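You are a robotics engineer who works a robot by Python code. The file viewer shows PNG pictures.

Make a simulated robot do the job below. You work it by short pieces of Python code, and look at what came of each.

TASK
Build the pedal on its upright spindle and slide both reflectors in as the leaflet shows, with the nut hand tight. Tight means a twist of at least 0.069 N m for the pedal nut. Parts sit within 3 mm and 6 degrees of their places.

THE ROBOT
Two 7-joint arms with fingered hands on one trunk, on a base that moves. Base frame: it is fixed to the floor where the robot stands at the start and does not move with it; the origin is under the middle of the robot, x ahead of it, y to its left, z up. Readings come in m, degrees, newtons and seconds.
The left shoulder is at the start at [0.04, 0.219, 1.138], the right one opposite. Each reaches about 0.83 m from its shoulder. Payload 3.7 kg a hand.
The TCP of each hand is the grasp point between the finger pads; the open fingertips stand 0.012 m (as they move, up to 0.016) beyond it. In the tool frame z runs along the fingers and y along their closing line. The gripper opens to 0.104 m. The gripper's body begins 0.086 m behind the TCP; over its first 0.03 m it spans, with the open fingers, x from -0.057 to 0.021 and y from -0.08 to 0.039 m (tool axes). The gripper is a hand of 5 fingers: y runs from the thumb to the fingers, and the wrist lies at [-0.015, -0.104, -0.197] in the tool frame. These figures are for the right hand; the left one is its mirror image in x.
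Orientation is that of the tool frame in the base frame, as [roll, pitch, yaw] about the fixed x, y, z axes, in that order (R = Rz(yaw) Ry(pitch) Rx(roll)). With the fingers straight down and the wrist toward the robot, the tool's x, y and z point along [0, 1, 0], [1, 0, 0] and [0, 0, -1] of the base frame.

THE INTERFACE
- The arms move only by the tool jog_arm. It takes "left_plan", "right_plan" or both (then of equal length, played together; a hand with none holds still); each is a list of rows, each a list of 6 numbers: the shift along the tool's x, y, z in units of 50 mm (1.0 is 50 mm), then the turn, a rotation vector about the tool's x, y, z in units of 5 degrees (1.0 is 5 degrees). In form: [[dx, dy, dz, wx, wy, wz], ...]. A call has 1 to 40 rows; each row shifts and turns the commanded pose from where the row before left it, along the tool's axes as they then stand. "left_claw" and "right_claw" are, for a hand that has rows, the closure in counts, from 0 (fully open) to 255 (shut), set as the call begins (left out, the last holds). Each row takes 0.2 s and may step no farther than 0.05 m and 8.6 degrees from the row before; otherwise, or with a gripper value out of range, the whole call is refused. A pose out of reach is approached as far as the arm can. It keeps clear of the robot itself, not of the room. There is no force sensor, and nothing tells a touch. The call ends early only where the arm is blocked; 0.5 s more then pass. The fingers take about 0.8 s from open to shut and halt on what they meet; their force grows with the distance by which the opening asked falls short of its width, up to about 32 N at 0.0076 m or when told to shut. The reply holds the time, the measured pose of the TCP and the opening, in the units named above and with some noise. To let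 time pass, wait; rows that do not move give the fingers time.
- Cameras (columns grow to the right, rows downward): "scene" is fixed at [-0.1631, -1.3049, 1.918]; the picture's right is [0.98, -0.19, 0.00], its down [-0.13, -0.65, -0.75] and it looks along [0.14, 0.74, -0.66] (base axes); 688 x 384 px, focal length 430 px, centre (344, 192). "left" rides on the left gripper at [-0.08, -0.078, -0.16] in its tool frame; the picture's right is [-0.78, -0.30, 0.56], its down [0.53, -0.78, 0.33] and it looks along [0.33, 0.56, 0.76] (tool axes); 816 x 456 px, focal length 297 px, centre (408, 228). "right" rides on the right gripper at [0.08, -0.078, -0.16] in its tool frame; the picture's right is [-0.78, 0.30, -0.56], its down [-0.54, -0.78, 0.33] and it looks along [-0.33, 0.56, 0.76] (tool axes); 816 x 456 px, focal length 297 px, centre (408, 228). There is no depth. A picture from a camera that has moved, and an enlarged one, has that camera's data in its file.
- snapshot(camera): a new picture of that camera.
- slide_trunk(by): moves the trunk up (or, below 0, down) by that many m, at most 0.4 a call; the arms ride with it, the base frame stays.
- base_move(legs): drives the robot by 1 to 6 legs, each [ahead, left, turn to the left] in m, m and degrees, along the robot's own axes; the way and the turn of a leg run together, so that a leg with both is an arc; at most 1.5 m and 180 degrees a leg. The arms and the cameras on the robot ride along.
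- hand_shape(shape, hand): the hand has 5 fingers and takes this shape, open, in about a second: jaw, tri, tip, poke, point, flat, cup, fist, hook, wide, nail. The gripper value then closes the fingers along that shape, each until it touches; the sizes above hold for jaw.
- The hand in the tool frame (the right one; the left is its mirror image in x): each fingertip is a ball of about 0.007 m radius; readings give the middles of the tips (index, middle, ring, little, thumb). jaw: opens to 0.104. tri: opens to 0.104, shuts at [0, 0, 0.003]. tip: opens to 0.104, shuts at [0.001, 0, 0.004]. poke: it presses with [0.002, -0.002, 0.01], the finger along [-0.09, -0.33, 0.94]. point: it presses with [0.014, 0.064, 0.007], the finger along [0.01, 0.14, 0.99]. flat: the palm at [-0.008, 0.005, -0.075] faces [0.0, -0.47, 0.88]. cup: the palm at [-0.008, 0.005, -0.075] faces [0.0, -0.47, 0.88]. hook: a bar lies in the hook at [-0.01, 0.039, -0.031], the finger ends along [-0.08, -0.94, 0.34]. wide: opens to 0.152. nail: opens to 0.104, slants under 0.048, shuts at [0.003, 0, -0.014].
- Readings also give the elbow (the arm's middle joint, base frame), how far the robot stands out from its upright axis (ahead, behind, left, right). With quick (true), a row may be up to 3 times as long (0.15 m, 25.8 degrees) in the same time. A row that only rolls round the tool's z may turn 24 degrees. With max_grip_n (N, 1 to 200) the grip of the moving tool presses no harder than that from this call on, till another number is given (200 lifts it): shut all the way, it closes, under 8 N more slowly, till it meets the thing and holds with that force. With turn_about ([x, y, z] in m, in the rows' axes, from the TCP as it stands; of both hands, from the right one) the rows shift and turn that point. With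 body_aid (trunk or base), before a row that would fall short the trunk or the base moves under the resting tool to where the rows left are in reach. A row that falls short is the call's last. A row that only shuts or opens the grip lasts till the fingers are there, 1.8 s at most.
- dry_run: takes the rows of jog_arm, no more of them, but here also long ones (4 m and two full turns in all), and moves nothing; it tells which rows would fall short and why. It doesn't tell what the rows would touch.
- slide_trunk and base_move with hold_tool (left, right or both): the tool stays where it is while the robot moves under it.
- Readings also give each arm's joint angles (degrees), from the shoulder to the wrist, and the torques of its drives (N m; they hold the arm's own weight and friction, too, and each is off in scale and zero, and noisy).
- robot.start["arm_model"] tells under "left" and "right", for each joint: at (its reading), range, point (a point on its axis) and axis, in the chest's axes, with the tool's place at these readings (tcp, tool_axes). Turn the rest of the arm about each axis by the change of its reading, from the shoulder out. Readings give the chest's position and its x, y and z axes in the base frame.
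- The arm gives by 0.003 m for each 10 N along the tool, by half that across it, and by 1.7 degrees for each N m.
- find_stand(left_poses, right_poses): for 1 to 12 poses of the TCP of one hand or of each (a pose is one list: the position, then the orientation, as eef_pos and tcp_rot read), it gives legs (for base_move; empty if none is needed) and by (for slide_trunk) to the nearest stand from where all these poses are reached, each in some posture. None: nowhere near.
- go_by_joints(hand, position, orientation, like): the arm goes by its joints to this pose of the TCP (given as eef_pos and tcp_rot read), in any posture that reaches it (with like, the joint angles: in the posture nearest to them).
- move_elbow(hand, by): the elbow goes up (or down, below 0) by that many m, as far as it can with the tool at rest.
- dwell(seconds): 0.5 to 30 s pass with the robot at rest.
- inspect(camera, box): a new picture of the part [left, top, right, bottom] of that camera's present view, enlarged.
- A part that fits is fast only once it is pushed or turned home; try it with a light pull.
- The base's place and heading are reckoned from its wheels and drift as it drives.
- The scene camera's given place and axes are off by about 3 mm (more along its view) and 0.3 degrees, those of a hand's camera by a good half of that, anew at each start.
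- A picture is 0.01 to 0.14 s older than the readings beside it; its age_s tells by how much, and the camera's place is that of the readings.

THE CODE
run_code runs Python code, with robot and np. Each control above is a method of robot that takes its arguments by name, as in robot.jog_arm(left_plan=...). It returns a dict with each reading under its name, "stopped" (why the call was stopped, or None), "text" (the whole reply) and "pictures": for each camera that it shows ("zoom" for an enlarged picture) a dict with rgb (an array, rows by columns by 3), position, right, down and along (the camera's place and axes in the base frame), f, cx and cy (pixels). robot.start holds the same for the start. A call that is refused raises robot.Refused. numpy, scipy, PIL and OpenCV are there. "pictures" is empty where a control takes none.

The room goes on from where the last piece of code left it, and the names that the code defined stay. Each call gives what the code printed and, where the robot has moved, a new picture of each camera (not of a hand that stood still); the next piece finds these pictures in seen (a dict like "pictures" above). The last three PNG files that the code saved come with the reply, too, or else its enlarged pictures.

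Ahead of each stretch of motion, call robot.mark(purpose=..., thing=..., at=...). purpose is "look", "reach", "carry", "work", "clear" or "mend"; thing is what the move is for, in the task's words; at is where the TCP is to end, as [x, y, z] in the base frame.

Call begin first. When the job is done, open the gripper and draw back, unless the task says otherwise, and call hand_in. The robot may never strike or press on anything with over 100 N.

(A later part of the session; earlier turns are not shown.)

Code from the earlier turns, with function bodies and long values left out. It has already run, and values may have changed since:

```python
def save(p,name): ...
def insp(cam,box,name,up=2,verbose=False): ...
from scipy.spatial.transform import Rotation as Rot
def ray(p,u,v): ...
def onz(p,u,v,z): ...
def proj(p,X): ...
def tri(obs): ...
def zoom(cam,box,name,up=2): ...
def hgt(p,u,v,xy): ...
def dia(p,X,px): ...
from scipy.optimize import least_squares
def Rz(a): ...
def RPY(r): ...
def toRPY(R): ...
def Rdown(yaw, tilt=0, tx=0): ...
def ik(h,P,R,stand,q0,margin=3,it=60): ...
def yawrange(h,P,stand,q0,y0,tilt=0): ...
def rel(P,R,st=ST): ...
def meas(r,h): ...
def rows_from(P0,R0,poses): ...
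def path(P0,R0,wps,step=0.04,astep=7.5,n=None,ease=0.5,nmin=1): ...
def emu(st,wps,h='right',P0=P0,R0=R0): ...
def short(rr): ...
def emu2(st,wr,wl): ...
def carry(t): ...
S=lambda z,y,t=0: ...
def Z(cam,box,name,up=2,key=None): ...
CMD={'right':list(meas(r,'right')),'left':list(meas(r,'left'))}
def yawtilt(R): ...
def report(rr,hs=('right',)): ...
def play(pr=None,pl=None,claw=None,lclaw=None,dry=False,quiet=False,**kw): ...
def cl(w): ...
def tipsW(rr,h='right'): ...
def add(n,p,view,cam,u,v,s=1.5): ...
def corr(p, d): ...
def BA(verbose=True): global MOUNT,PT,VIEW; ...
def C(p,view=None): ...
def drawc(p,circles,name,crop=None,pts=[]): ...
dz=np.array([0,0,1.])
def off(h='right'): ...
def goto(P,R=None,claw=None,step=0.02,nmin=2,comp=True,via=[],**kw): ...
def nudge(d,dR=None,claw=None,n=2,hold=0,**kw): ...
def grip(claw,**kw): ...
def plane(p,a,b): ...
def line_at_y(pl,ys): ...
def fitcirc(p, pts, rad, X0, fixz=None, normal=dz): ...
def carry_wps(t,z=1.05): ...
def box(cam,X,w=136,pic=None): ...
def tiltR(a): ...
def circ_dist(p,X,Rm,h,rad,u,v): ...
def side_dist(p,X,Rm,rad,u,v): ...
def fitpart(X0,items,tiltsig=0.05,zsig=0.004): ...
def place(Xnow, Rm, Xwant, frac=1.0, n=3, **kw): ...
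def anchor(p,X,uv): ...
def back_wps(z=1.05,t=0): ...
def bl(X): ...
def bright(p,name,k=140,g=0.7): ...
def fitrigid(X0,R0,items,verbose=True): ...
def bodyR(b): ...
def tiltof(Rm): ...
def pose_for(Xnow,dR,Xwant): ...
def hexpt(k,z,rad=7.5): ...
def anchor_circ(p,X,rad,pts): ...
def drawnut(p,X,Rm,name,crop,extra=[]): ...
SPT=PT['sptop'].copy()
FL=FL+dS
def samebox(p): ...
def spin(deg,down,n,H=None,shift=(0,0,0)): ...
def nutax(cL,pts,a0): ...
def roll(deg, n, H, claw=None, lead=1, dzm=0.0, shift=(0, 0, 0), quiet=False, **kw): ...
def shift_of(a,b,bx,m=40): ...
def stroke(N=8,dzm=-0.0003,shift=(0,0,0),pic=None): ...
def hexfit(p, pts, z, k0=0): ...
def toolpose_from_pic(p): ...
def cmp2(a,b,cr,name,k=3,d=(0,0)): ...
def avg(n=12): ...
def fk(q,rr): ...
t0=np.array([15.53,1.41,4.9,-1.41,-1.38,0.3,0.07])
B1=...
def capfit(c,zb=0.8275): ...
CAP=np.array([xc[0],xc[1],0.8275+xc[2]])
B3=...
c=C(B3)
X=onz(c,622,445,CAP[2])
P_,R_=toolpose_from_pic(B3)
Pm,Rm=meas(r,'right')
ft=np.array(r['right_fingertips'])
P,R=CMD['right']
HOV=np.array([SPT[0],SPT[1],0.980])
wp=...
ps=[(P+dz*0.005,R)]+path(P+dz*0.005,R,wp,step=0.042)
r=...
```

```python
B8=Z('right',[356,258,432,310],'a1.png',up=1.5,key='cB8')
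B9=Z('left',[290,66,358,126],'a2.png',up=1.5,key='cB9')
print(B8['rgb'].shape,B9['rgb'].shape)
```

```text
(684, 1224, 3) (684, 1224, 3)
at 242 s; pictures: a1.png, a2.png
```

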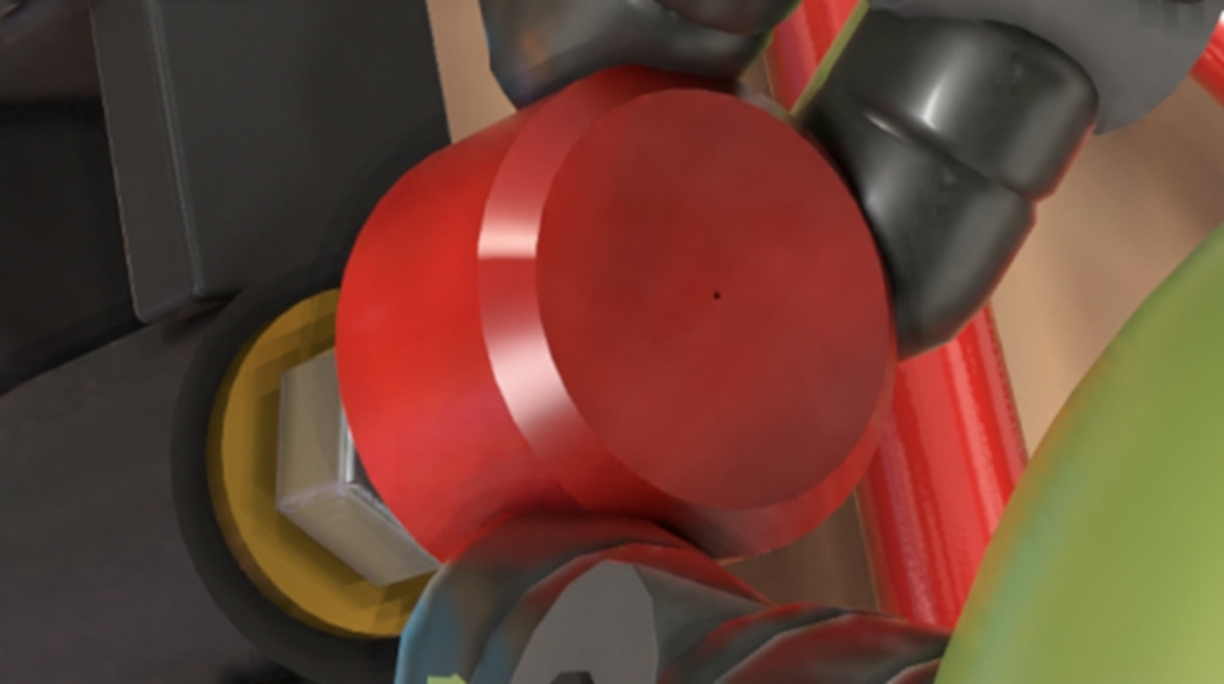

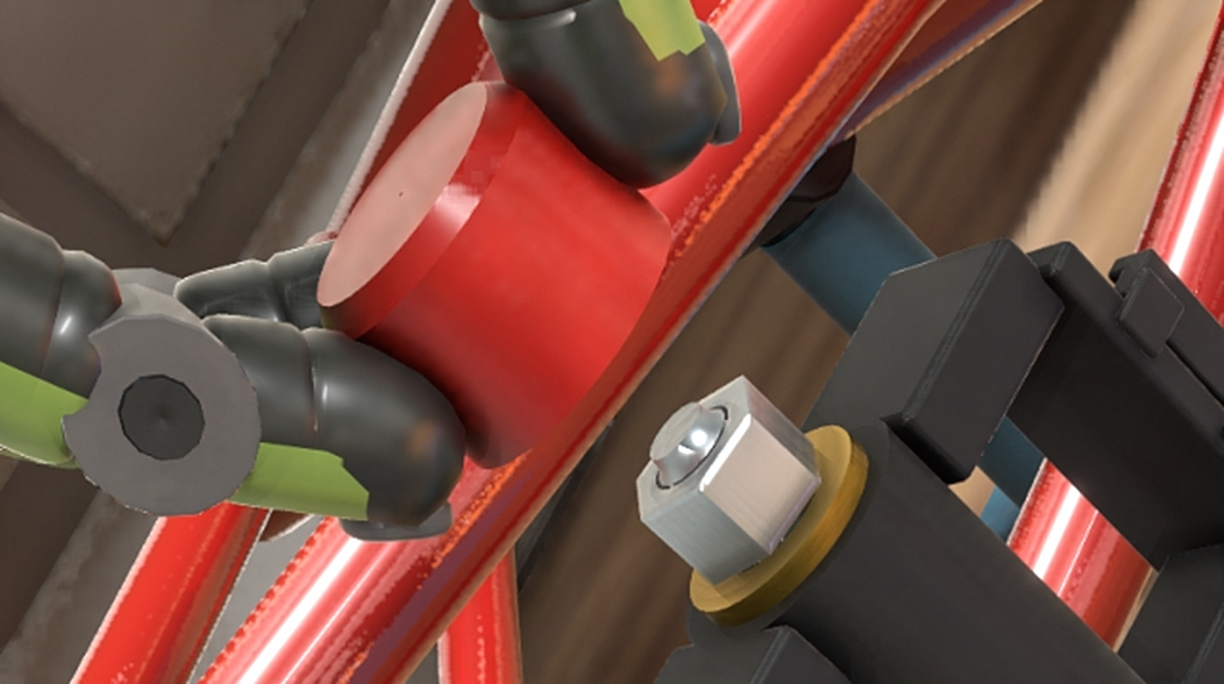

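```python
cL=anchor(C(B9),SPT,(675,431))
BT=np.array([SPT[0],SPT[1],SPT[2]-0.0123])
cR=anchor_circ(C(B8),BT,0.0124,[(171,460),(180,385),(205,335),(183,545),(225,620),(275,660),(245,292)])
items=[(cL,'p',0.0158,np.array([401,194])),(cR,'p',0.0158,np.array([717,295])),
 (cL,'c',0.0158,0.0105,[(478,83),(487,100),(460,170),(410,240),(350,295),(325,305),(318,290),(350,205),(410,135)]),
 (cL,'c',0,0.0125,[(670,235),(655,295),(610,365),(560,420),(500,466)]),
 (cR,'c',0.0158,0.0105,[(537,260),(560,165),(620,105),(700,89),(560,375),(620,460),(730,508),(840,460),(888,340)]),
 (cR,'c',0,0.0125,[(335,340),(350,250),(400,180),(345,420),(380,495),(430,555)])]
Xc,Rc,tl=fitpart(np.array([SPT[0],SPT[1],0.965]),items,tiltsig=0.1,zsig=0.01)
print('cap bottom - SPT mm',np.round((Xc-SPT)*1000,1),'tilt',tl,'axis',Rc[:,2])
drawc(cL,[(Xc,0.0125,Rc),(Xc+Rc[:,2]*0.0158,0.0105,Rc),(FL,0.01),(BT,0.0124)],'a2.png')
drawc(cR,[(Xc,0.0125,Rc),(Xc+Rc[:,2]*0.0158,0.0105,Rc),(FL,0.01),(BT,0.0124)],'a1.png')
```

```text
anchor shift mm [-0.78 -0.64 -0.73]
anchor [-1.5712 -0.483 ] [-1.5  1.2  0.1  1.1  1.5 -2.2 -1.2]
fit res [-2.5  3.  -1.   1.   1.4  1.7  3.3  2.3 -1.8 -4.7 -3.4  4.2 -1.   1.2  4.5  2.3 -0.8 -2.  -3.3 -0.7 -0.6  0.1 -3.6 -2.9 -3.5 -4.2 -0.2  0.7  2.1 -2.1  1.7
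  0.   0.7]
cap bottom - SPT mm [-1.4  2.2 11.4] tilt [-1.107   2.0124] axis [0.0351 0.0193 0.9992]
at 242 s; pictures: a2.png, a1.png
```

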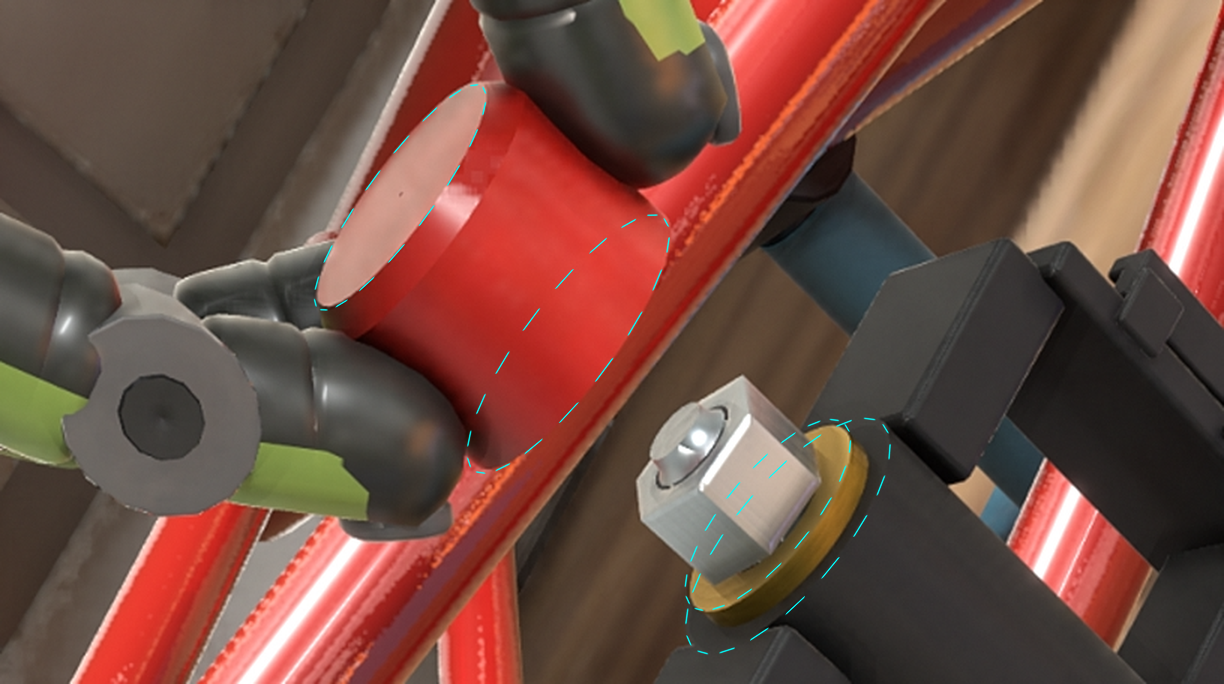

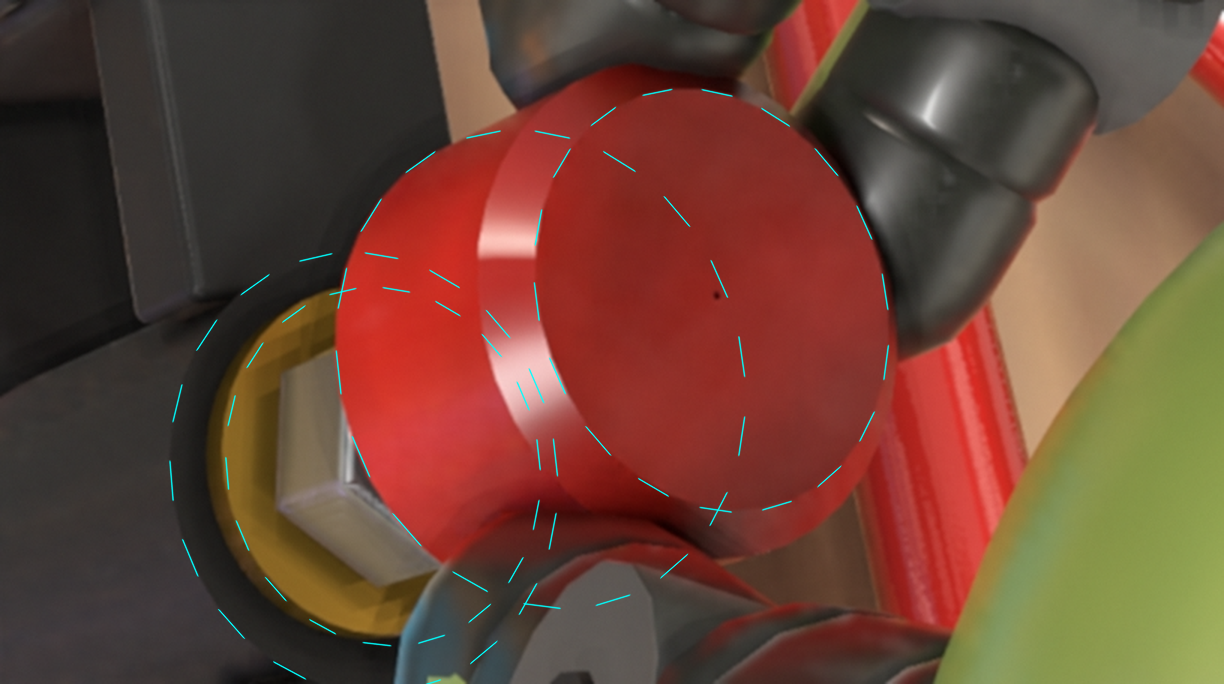

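```python
def align_rot(ax):
    v=np.cross(ax,dz); return Rot.from_rotvec(v/np.linalg.norm(v)*np.arcsin(np.linalg.norm(v))).as_matrix()
dR=align_rot(Rc[:,2])
Pn,Rn=pose_for(Xc,dR,SPT+dz*0.0008)
r=play(path(*CMD['right'],[(Pn,Rn)],n=3))
B10=Z('right',[356,258,432,310],'a1.png',up=1.5,key='cB10')
B11=Z('left',[290,66,358,126],'a2.png',up=1.5,key='cB11')
```

```text
right t 242.9 stop None P [0.644  0.3335 0.9684] err mm [-0.1 -0.5 -1. ] ytt [45.12 -0.5  -2.1 ] rot err [0.02 0.17 0.11] w 0.0169
   q [100.8, 4.0, -99.7, 81.9, 67.1, -61.4, 63.1] tq [15.64, 1.57, 6.28, -1.13, -0.73, 0.3, 0.02] chest [0.1835, 0.0356, 1.1396]
   tips idx [0.0091, 0.0161, 0.0041] mid [-0.0088, 0.0121, 0.003] th [0.0003, -0.0154, 0.0027]
at 243 s; pictures: scene, right, a1.png, a2.png
```

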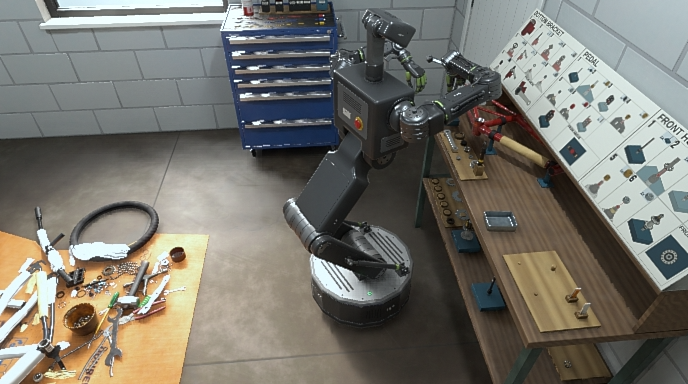

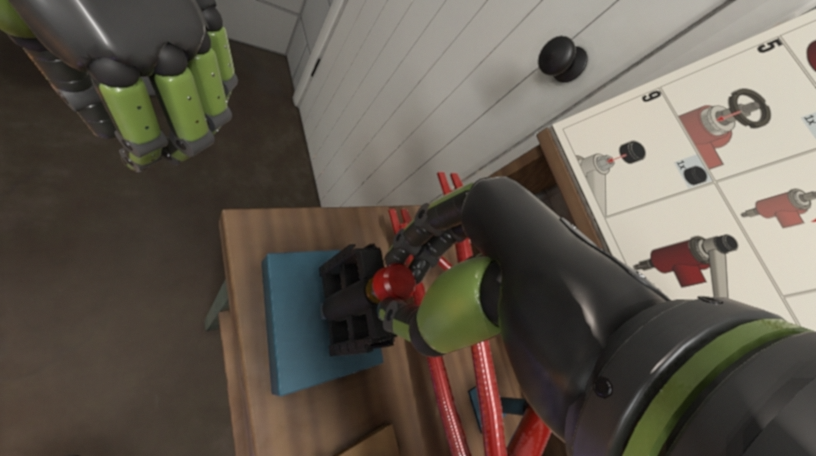

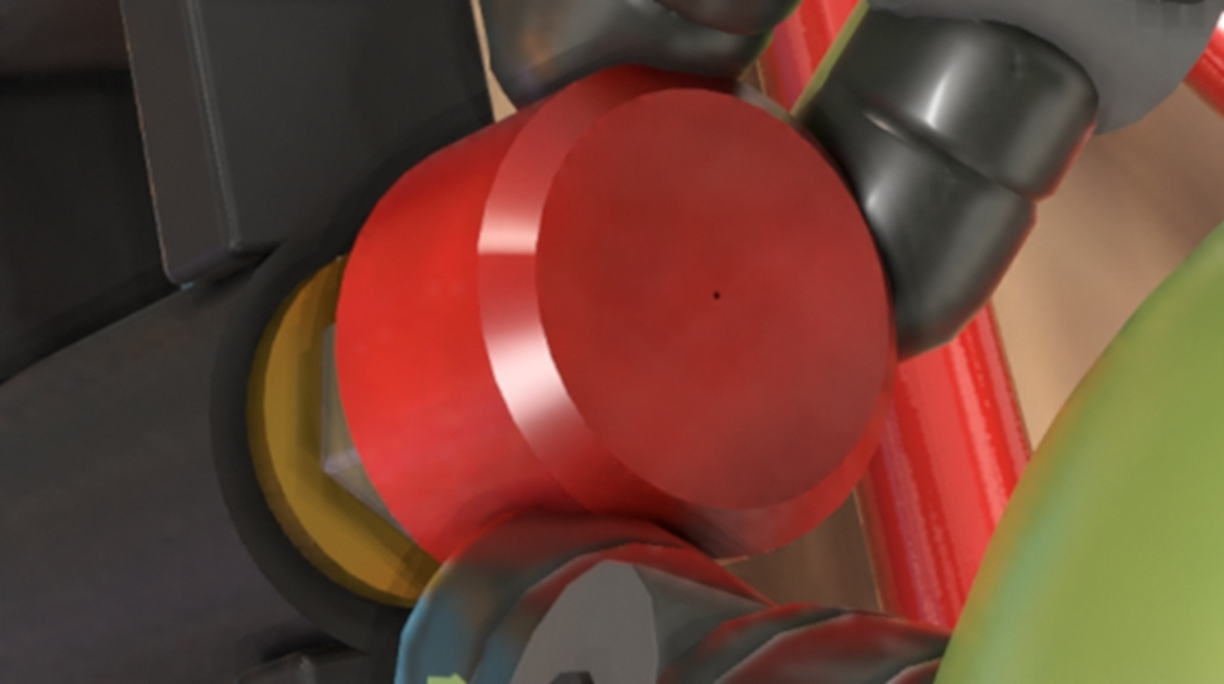

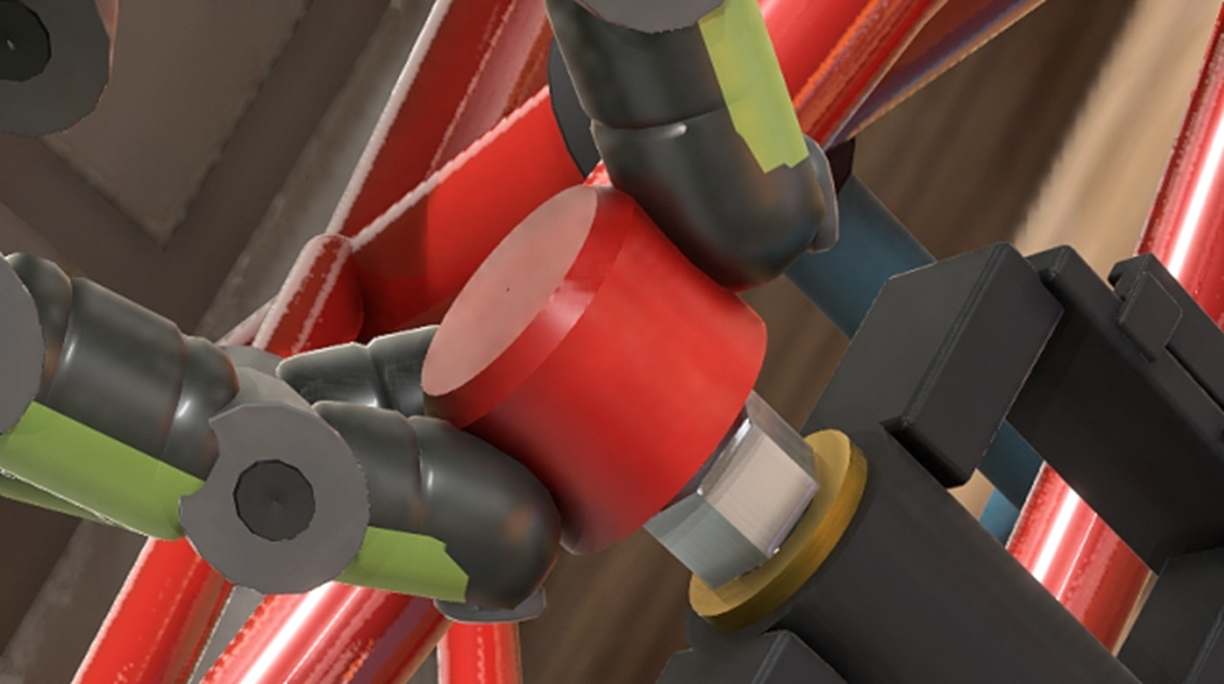

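```python
sh,_=shift_of(B9,B11,(800,420,900,600)); print(sh)
cL=anchor(C(B11),SPT,(675+sh[0],431+sh[1]))
cR=anchor_circ(C(B10),BT,0.0124,[(210,425),(218,345),(245,290),(222,510),(262,580),(320,630),(285,250)])
items=[(cL,'p',0.0158,np.array([508,289])),(cR,'p',0.0158,np.array([717,295])),
 (cL,'c',0.0158,0.0105,[(585,185),(596,200),(568,268),(515,335),(455,388),(432,395),(422,378),(458,297),(520,228)]),
 (cL,'c',0,0.0125,[(767,335),(752,390),(705,462),(650,518),(590,554)]),
 (cR,'c',0.0158,0.0105,[(537,260),(560,165),(620,105),(700,89),(560,375),(620,460),(730,508),(840,460),(888,340)]),
 (cR,'c',0,0.0125,[(335,340),(350,250),(400,180),(345,420),(380,495),(430,555)])]
Xc,Rc,tl=fitpart(np.array([SPT[0],SPT[1],0.957]),items,tiltsig=0.1,zsig=0.01)
print('cap bottom - SPT mm',np.round((Xc-SPT)*1000,1),'tilt',tl,'axis',Rc[:,2])
```

```text
[-0.6911  3.9971]
anchor shift mm [-0.82 -0.76 -0.61]
anchor [ 0.9043 -0.2281] [-1.4  1.3  0.3  2.7  0.8 -3.2 -2.4]
fit res [-4.3  4.5 -1.1  1.9  3.3  3.2  0.9 -1.4 -1.6 -4.5 -4.6 -0.3 -2.3  4.3  4.2  3.1  0.9 -2.1 -1.6  0.8  0.6  1.5 -2.3 -2.4 -4.  -3.8  1.8 -0.6  0.8 -2.9  0.4
 -1.4 -0.7]
cap bottom - SPT mm [0.6 0.8 0.9] tilt [0.3677 0.6448] axis [ 0.0113 -0.0064  0.9999]
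at 243 s; pictures: none, as the robot has not moved
```

```python
robot.mark(purpose='work',thing='red cap',at=[float(SPT[0]),float(SPT[1]),0.957])
P,R=CMD['right']; d=np.array([-0.0006,-0.0008,0])
r=play([(P+d-dz*z,R) for z in (0.002,0.005,0.008,0.0105)],max_grip_n=20,claw=255)
B12=Z('right',[356,258,432,310],'a1.png',up=1.5,key='cB12')
B13=Z('left',[290,66,358,126],'a2.png',up=1.5,key='cB13')
```

```text
right t 244.0 stop None P [0.6431 0.3325 0.9616] err mm [-0.4 -0.7  2.7] ytt [45.02 -0.6  -2.1 ] rot err [-0.05  0.1   0.01] w 0.016
   q [99.9, 4.0, -100.2, 82.3, 65.9, -61.0, 63.9] tq [15.55, 1.47, 6.15, -1.16, -0.73, 0.44, 0.02] chest [0.1835, 0.0357, 1.1396]
   tips idx [0.0091, 0.0161, 0.0041] mid [-0.0087, 0.0125, 0.0019] th [-0.0009, -0.016, 0.0028]
at 244 s; pictures: scene, right, a1.png, a2.png
```

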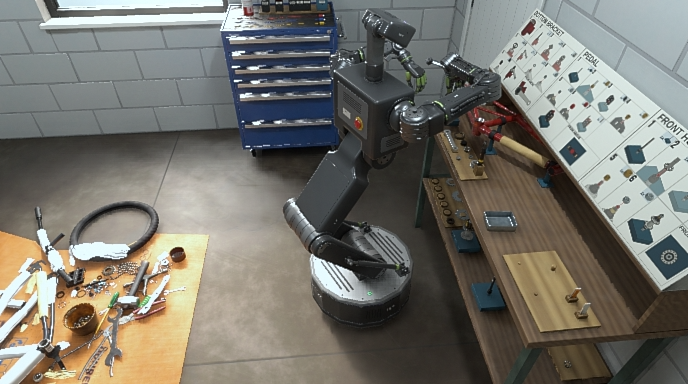

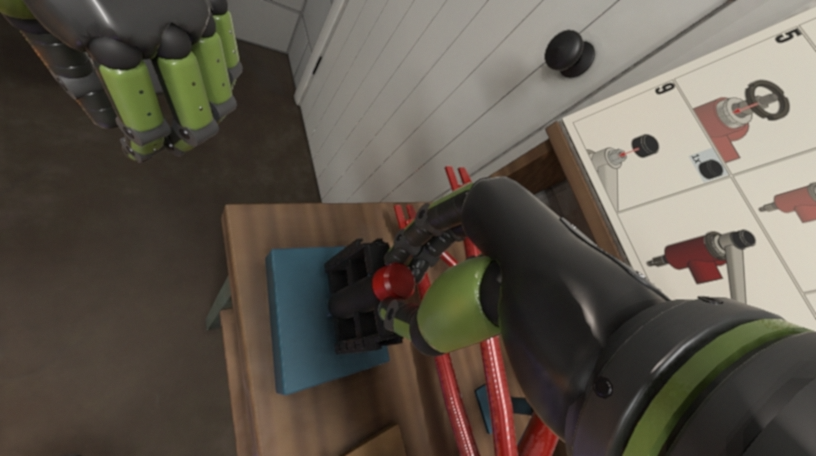

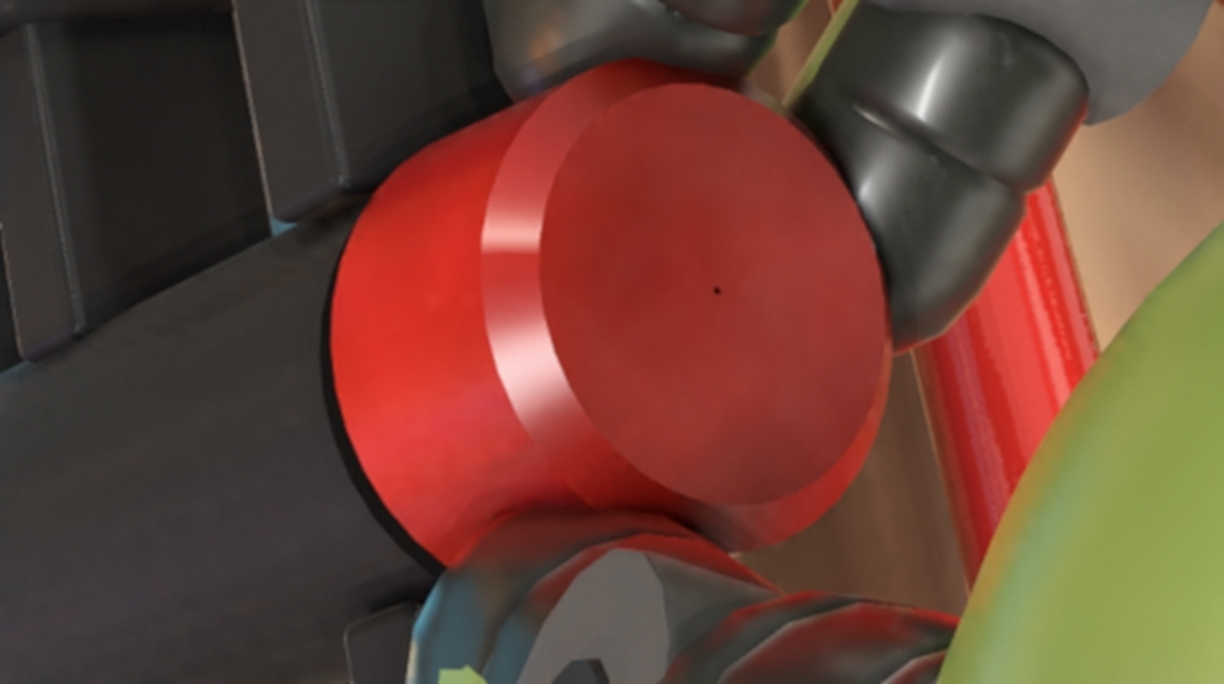

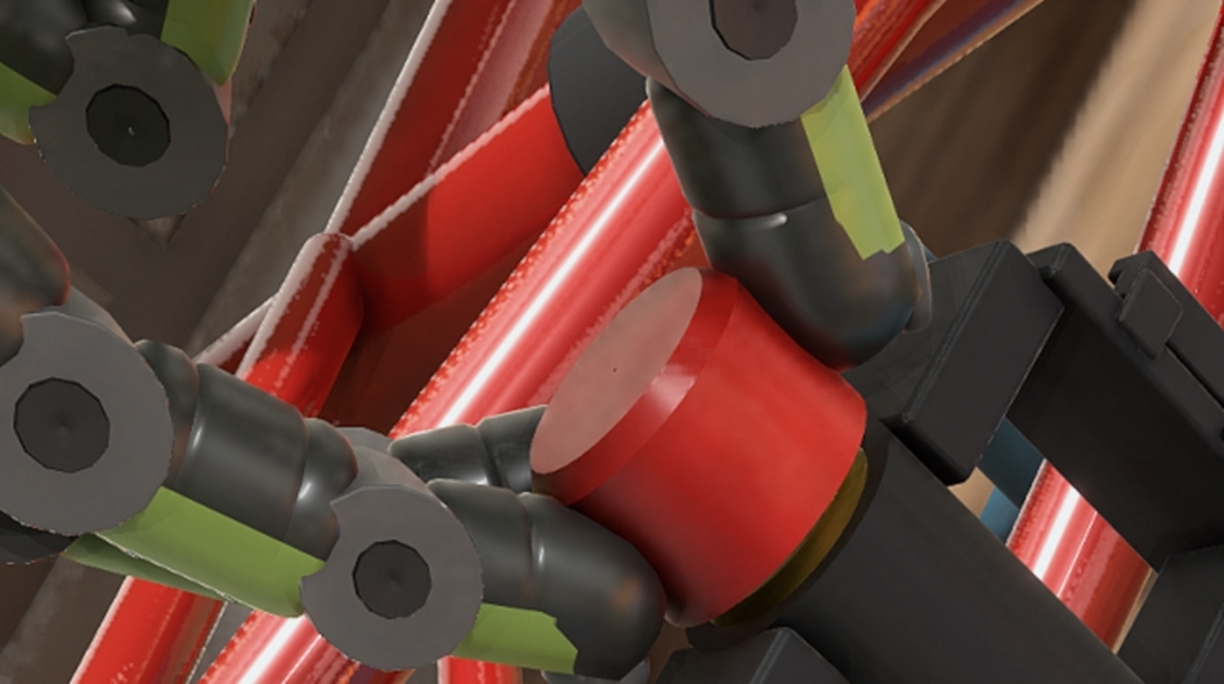

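```python
tb=np.array(r['right_joint torques'])
def force(rr,tb):
    pts,ax,tcp,Rt=fk(rr['right_joint angles'],rr); J=np.array([np.cross(a,tcp-p) for p,a in zip(pts,ax)])
    d=np.array(rr['right_joint torques'])-tb; W=np.array([1/0.6,1/0.6,1/0.4,1/0.3,1/0.15,1/0.1,1/0.05])
    x,*_=np.linalg.lstsq(J*W[:,None],d*W,rcond=None); print('force on the work N',np.round(x,1)); return x
P,R=CMD['right']
r=play([(P-dz*z,R) for z in (0.002,0.004)]); force(r,tb)
B14=Z('right',[356,258,432,310],'a1.png',up=1.5,key='cB14')
B15=Z('left',[290,66,358,126],'a2.png',up=1.5,key='cB15')
```

```text
right t 244.6 stop None P [0.6436 0.334  0.956 ] err mm [0.1 0.8 1.1] ytt [45.12 -0.5  -2.1 ] rot err [0.02 0.17 0.11] w 0.0161
   q [99.5, 3.9, -100.3, 82.0, 65.6, -60.7, 63.9] tq [14.73, 0.61, 5.67, -1.44, -0.52, 0.31, -0.09] chest [0.1832, 0.0354, 1.1396]
   tips idx [0.0091, 0.0161, 0.0041] mid [-0.0087, 0.0125, 0.0019] th [-0.0009, -0.016, 0.0028]
force on the work N [ 0.1 -0.2 -1.6]
at 245 s; pictures: scene, a1.png, a2.png
```

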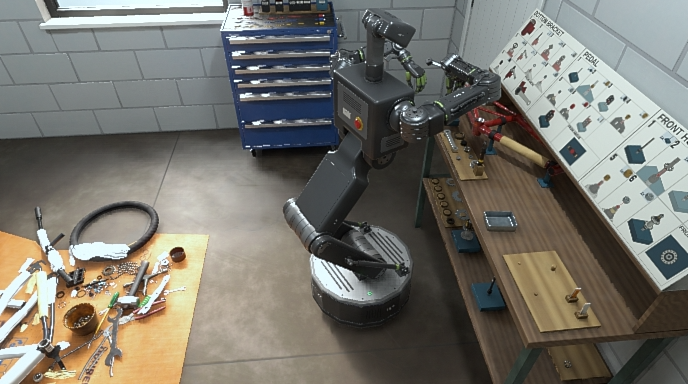

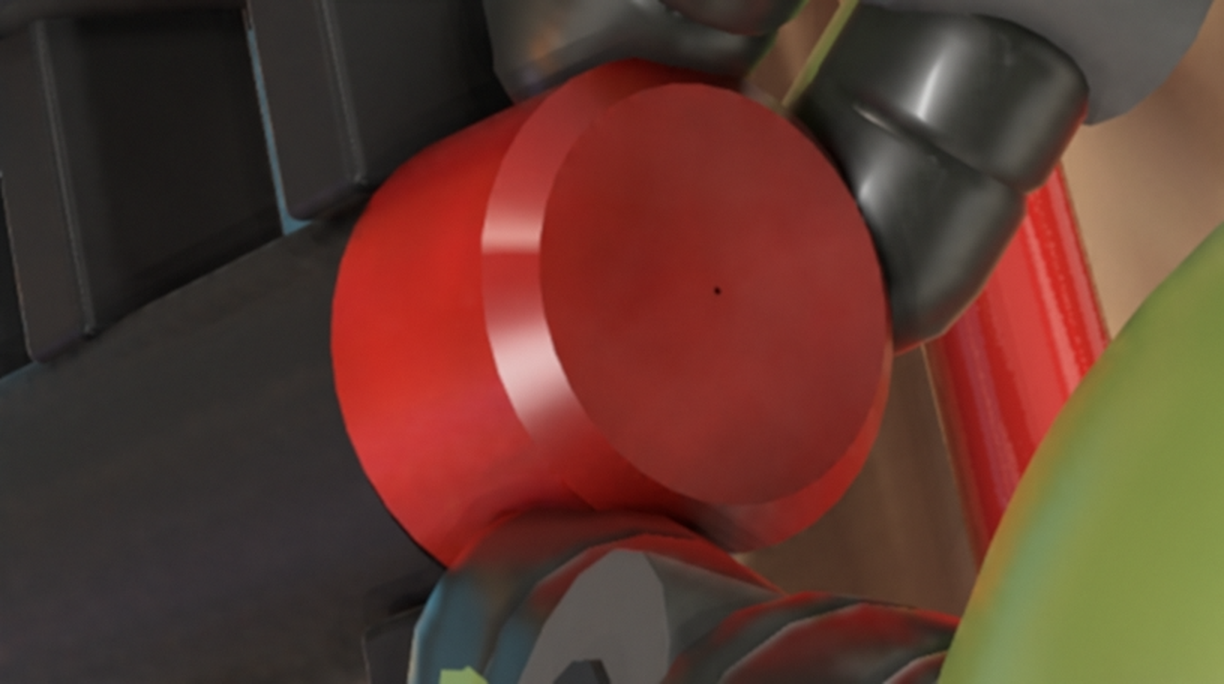

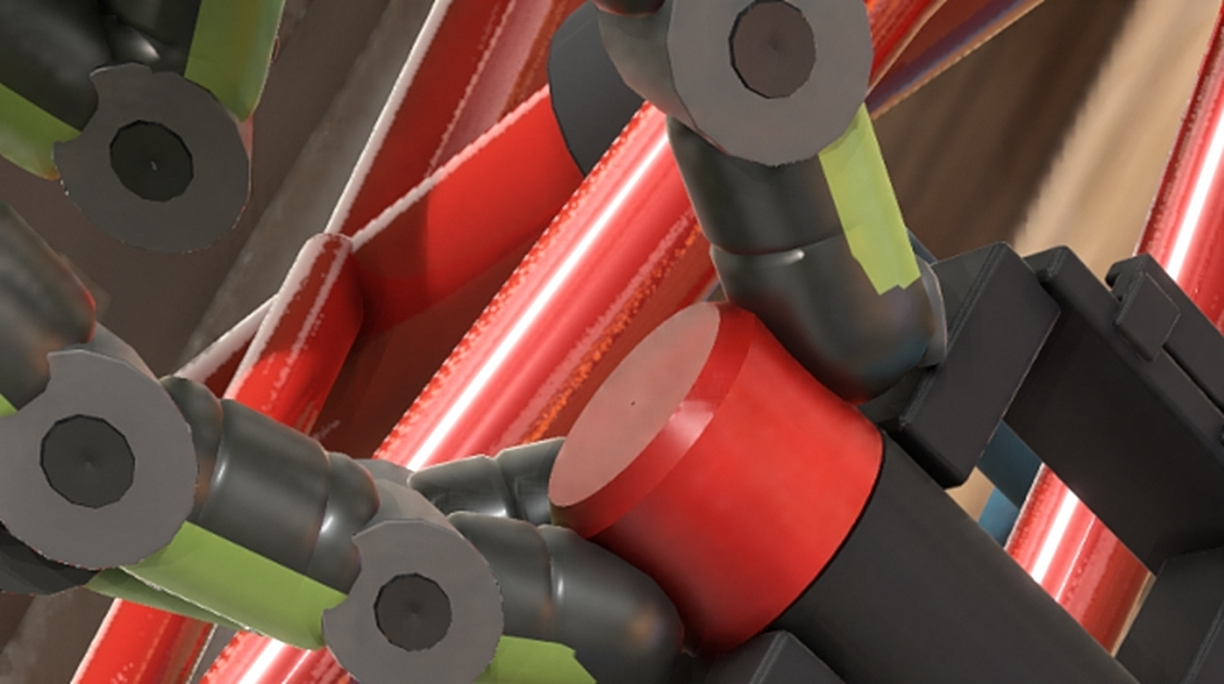

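```python
P,R=CMD['right']
r=play([(P-dz*z,R) for z in (0.002,0.004,0.0055)],max_grip_n=30,claw=255); force(r,tb)
B16=Z('right',[356,258,432,310],'a1.png',up=1.5,key='cB16')
B17=Z('left',[300,78,368,138],'a2.png',up=1.5,key='cB17')
```

```text
right t 245.7 stop None P [0.6449 0.3309 0.9558] err mm [ 1.4 -2.3  6.4] ytt [44.92 -0.5  -2.7 ] rot err [ 0.45 -0.25 -0.08] w 0.0103
   q [99.1, 4.2, -100.4, 82.1, 64.7, -60.4, 64.2] tq [10.87, -1.86, 4.13, -0.17, 0.03, 1.04, -0.01] chest [0.1813, 0.0343, 1.1407]
   tips idx [0.0033, 0.0172, 0.0046] mid [-0.0096, 0.0007, -0.0011] th [-0.0028, -0.009, 0.001]
force on the work N [-0.8  5.3 -9.6]
at 246 s; pictures: scene, right, a1.png, a2.png
```

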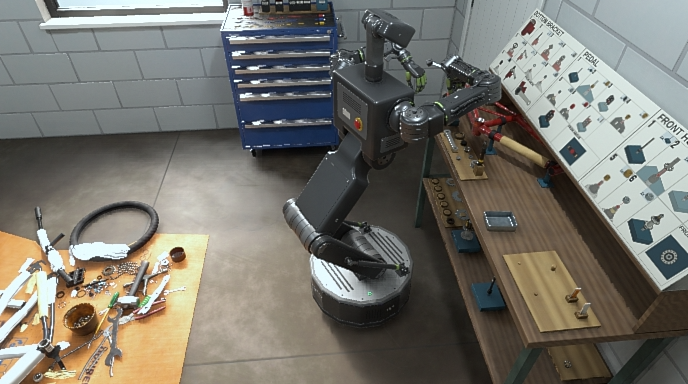

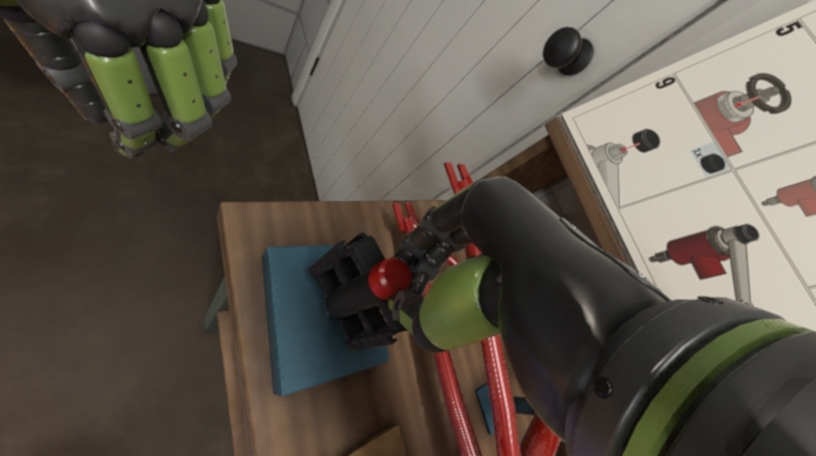

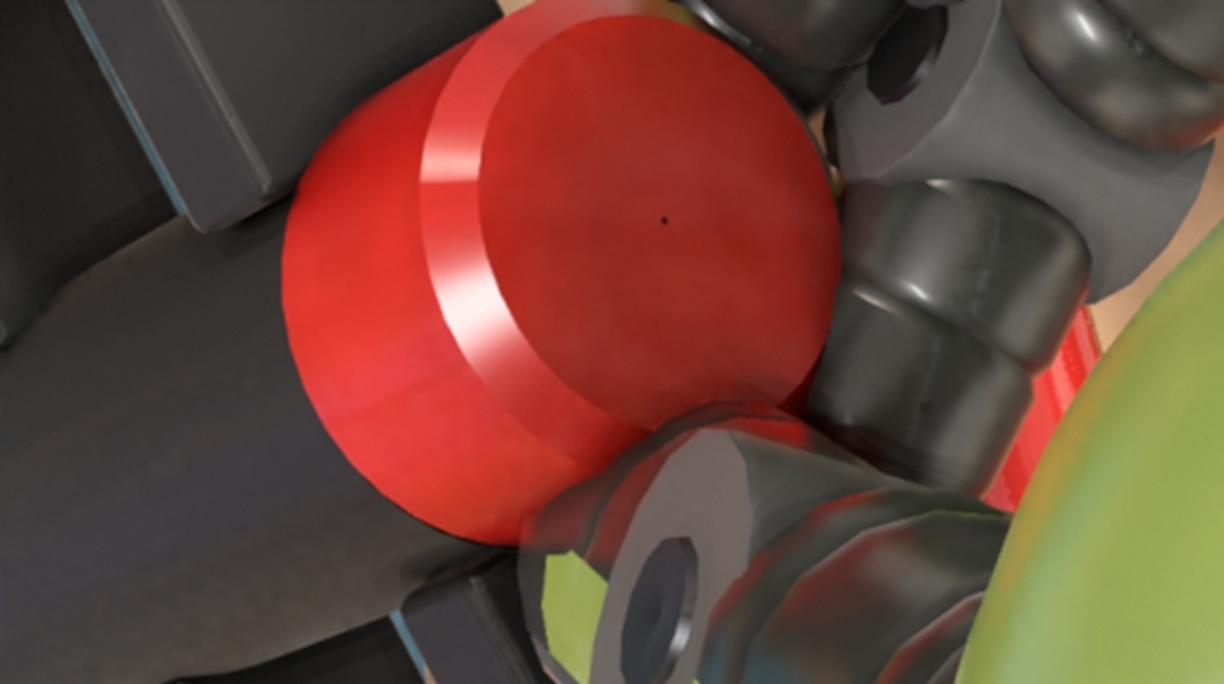

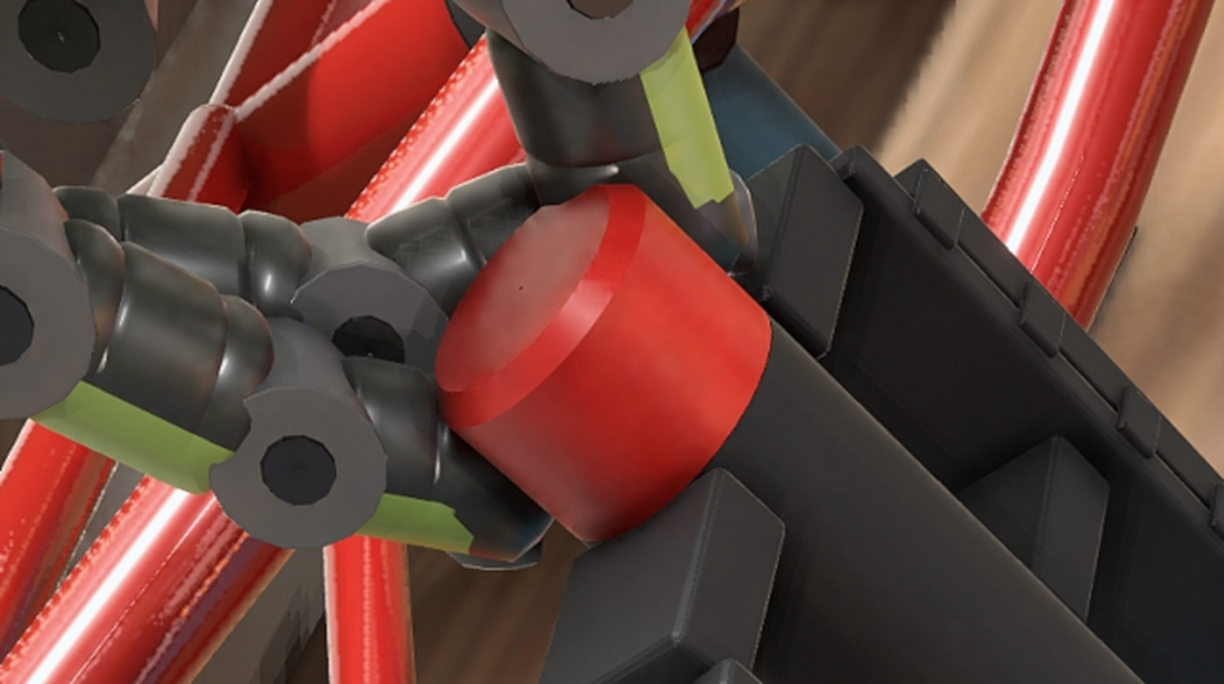

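```python
P,R=CMD['right']
r=play([(P+dz*0.003,R),(P+dz*0.0065,R),(P+dz*0.0065,R)],claw=cl(0.034)); force(r,tb)
B18=Z('right',[296,214,472,362],'a1.png',up=1.5,key='cB18')
B19=Z('left',[300,78,368,138],'a2.png',up=1.5,key='cB19')
```

```text
right t 247.0 stop None P [0.6432 0.3336 0.9569] err mm [-0.3  0.4  1. ] ytt [45.12 -0.4  -2.2 ] rot err [0.17 0.17 0.11] w 0.0364
   q [99.3, 4.1, -100.2, 82.2, 65.3, -60.9, 64.0] tq [16.2, 1.57, 6.5, -1.0, -0.62, 0.43, -0.05] chest [0.1816, 0.0354, 1.1402]
   tips idx [0.0078, 0.0236, 0.004] mid [-0.0099, 0.0251, 0.0031] th [0.0001, -0.0261, 0.0037]
force on the work N [-0.8 -1.1  1.5]
at 247 s; pictures: scene, right, a1.png, a2.png
```

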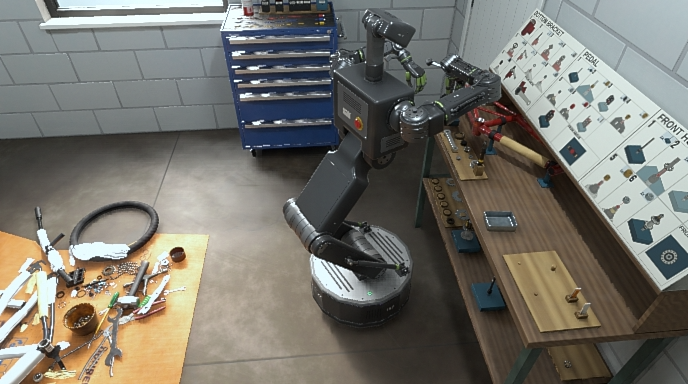

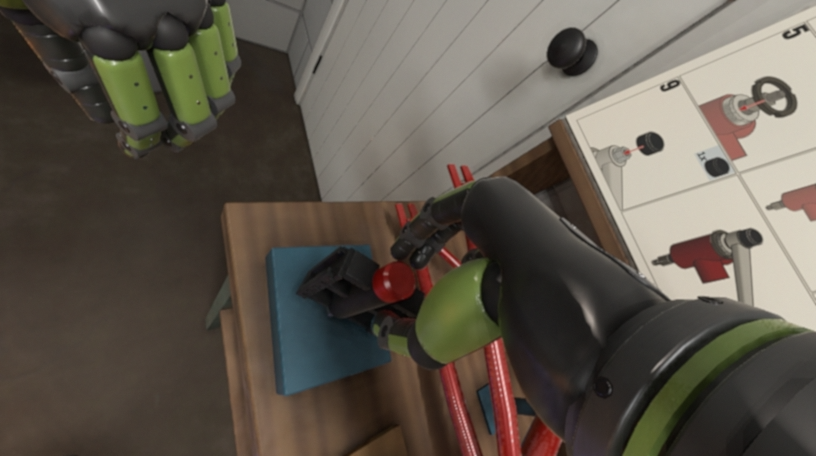

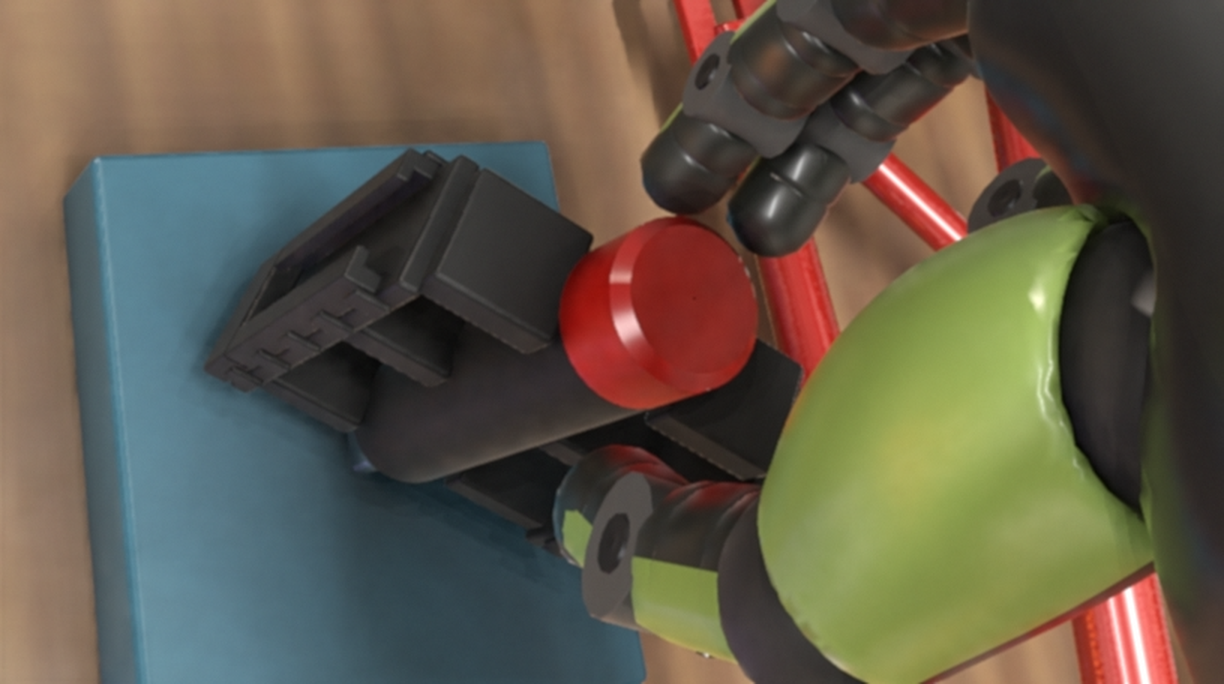

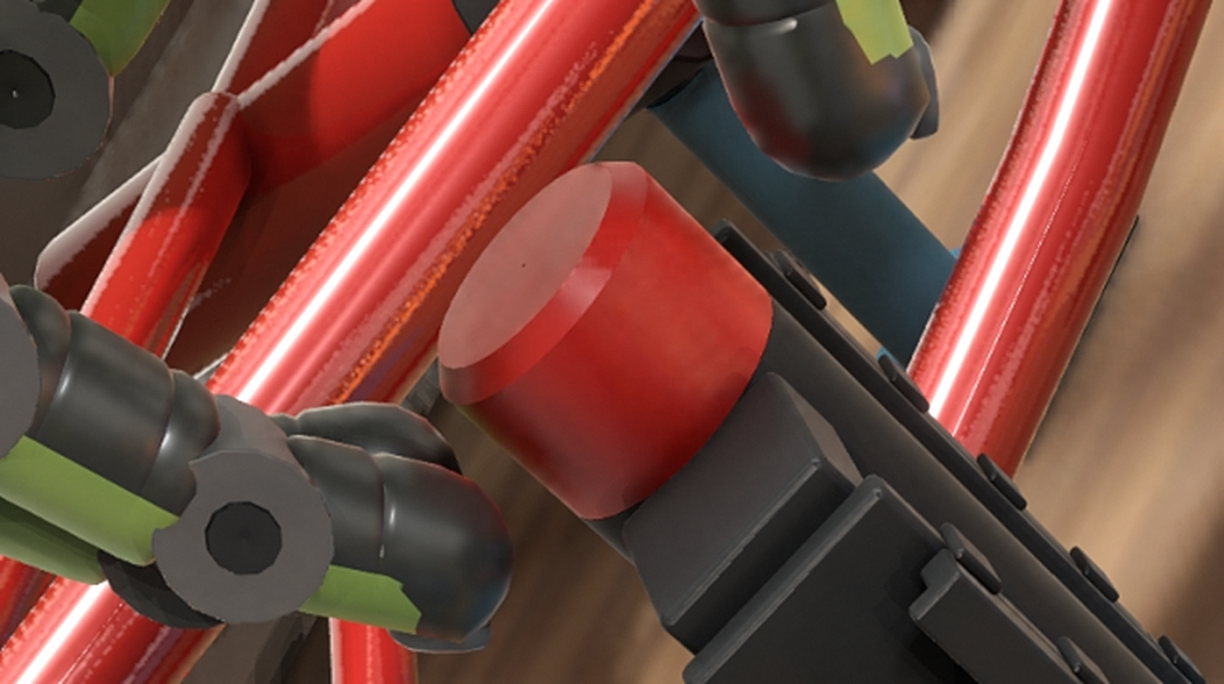

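```python
def bearing_fit(c,pts,b0):
    # pts: (model mm (u,v,z), pixel); camera shift free
    def f(x):
        q=dict(c); q['position']=np.array(c['position'])+x[1]*np.array(c['right'])+x[2]*np.array(c['down'])
        return np.concatenate([proj(q,BT+bodyR(x[0])@np.array(m)/1000)-uv for m,uv in pts])
    s=least_squares(f,[b0,0,0],x_scale=[5,0.001,0.001]); print('bearing %.1f shift mm'%s.x[0],np.round(s.x[1:]*1000,1),np.round(s.fun,1))
    q=dict(c); q['position']=np.array(c['position'])+s.x[1]*np.array(c['right'])+s.x[2]*np.array(c['down']); return s.x[0],q
c=C(B18)
print(onz(c,436,275,BT[2])-BT,onz(c,483,168,BT[2])-BT,onz(c,548,343,BT[2])-BT,onz(c,592,234,BT[2])-BT,bodyR(130))
b,q=bearing_fit(c,[((30.5,-9,0),(436,275)),((30.5,9,0),(483,168)),((11,-9,0),(548,343)),((11,9,0),(592,234)),((0,0,15.8),(695,298))],130)
```

```text
[-0.0286  0.0155  0.    ] [-0.0163  0.0283  0.    ] [-0.0156  0.0018  0.    ] [-0.0025  0.0147  0.    ] [[-0.6428  0.766   0.    ]
 [ 0.766   0.6428  0.    ]
 [ 0.     -0.      1.    ]]
bearing 135.2 shift mm [0.9 0.2] [-1.7  0.2  0.6  0.3  3.1 -1.2  0.8  0.9 -2.6 -0.2]
at 247 s; pictures: none, as the robot has not moved
```

```python
P,R=CMD['right']; piv=np.array([SPT[0],SPT[1],0])
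def about(P,R,piv,deg): 
    Q=Rz(deg); pv=np.array([piv[0],piv[1],P[2]]); return pv+Q@(P-pv),Q@R
ps=[(P,R)]*3
for a in (4,11,19,27,35,43,50,55):
    ps.append(about(P,R,piv,-a))
ps.append((ps[-1][0]+dz*0.002,ps[-1][1]))
if play(ps,dry=True):
    robot.mark(purpose='mend',thing='pedal body',at=[float(x) for x in ps[-1][0]])
    r=play(ps,claw=255,max_grip_n=9)
    B20=Z('right',[296,214,472,362],'a1.png',up=1.5,key='cB20')
    B21=Z('left',[300,78,368,138],'a2.png',up=1.5,key='cB21')
    force(r,t0)
```

```text
dry: every row is in reach
right t 250.2 stop None P [0.6416 0.3344 0.9554] err mm [ 0.9  0.1 -2.5] ytt [-9.97 -0.7  -2.2 ] rot err [-0.06  0.02  0.01] w 0.015
   q [93.2, -15.1, -92.5, 60.7, 56.6, -99.7, 103.5] tq [17.15, -0.69, 6.01, 0.01, -0.86, 0.28, 0.09] chest [0.1822, 0.0358, 1.1403]
   tips idx [0.0086, 0.0166, 0.0034] mid [-0.0092, 0.0124, 0.0026] th [-0.0013, -0.0168, 0.0024]
force on the work N [-4.7  0.   4.2]
at 250 s; pictures: scene, right, a1.png, a2.png
```

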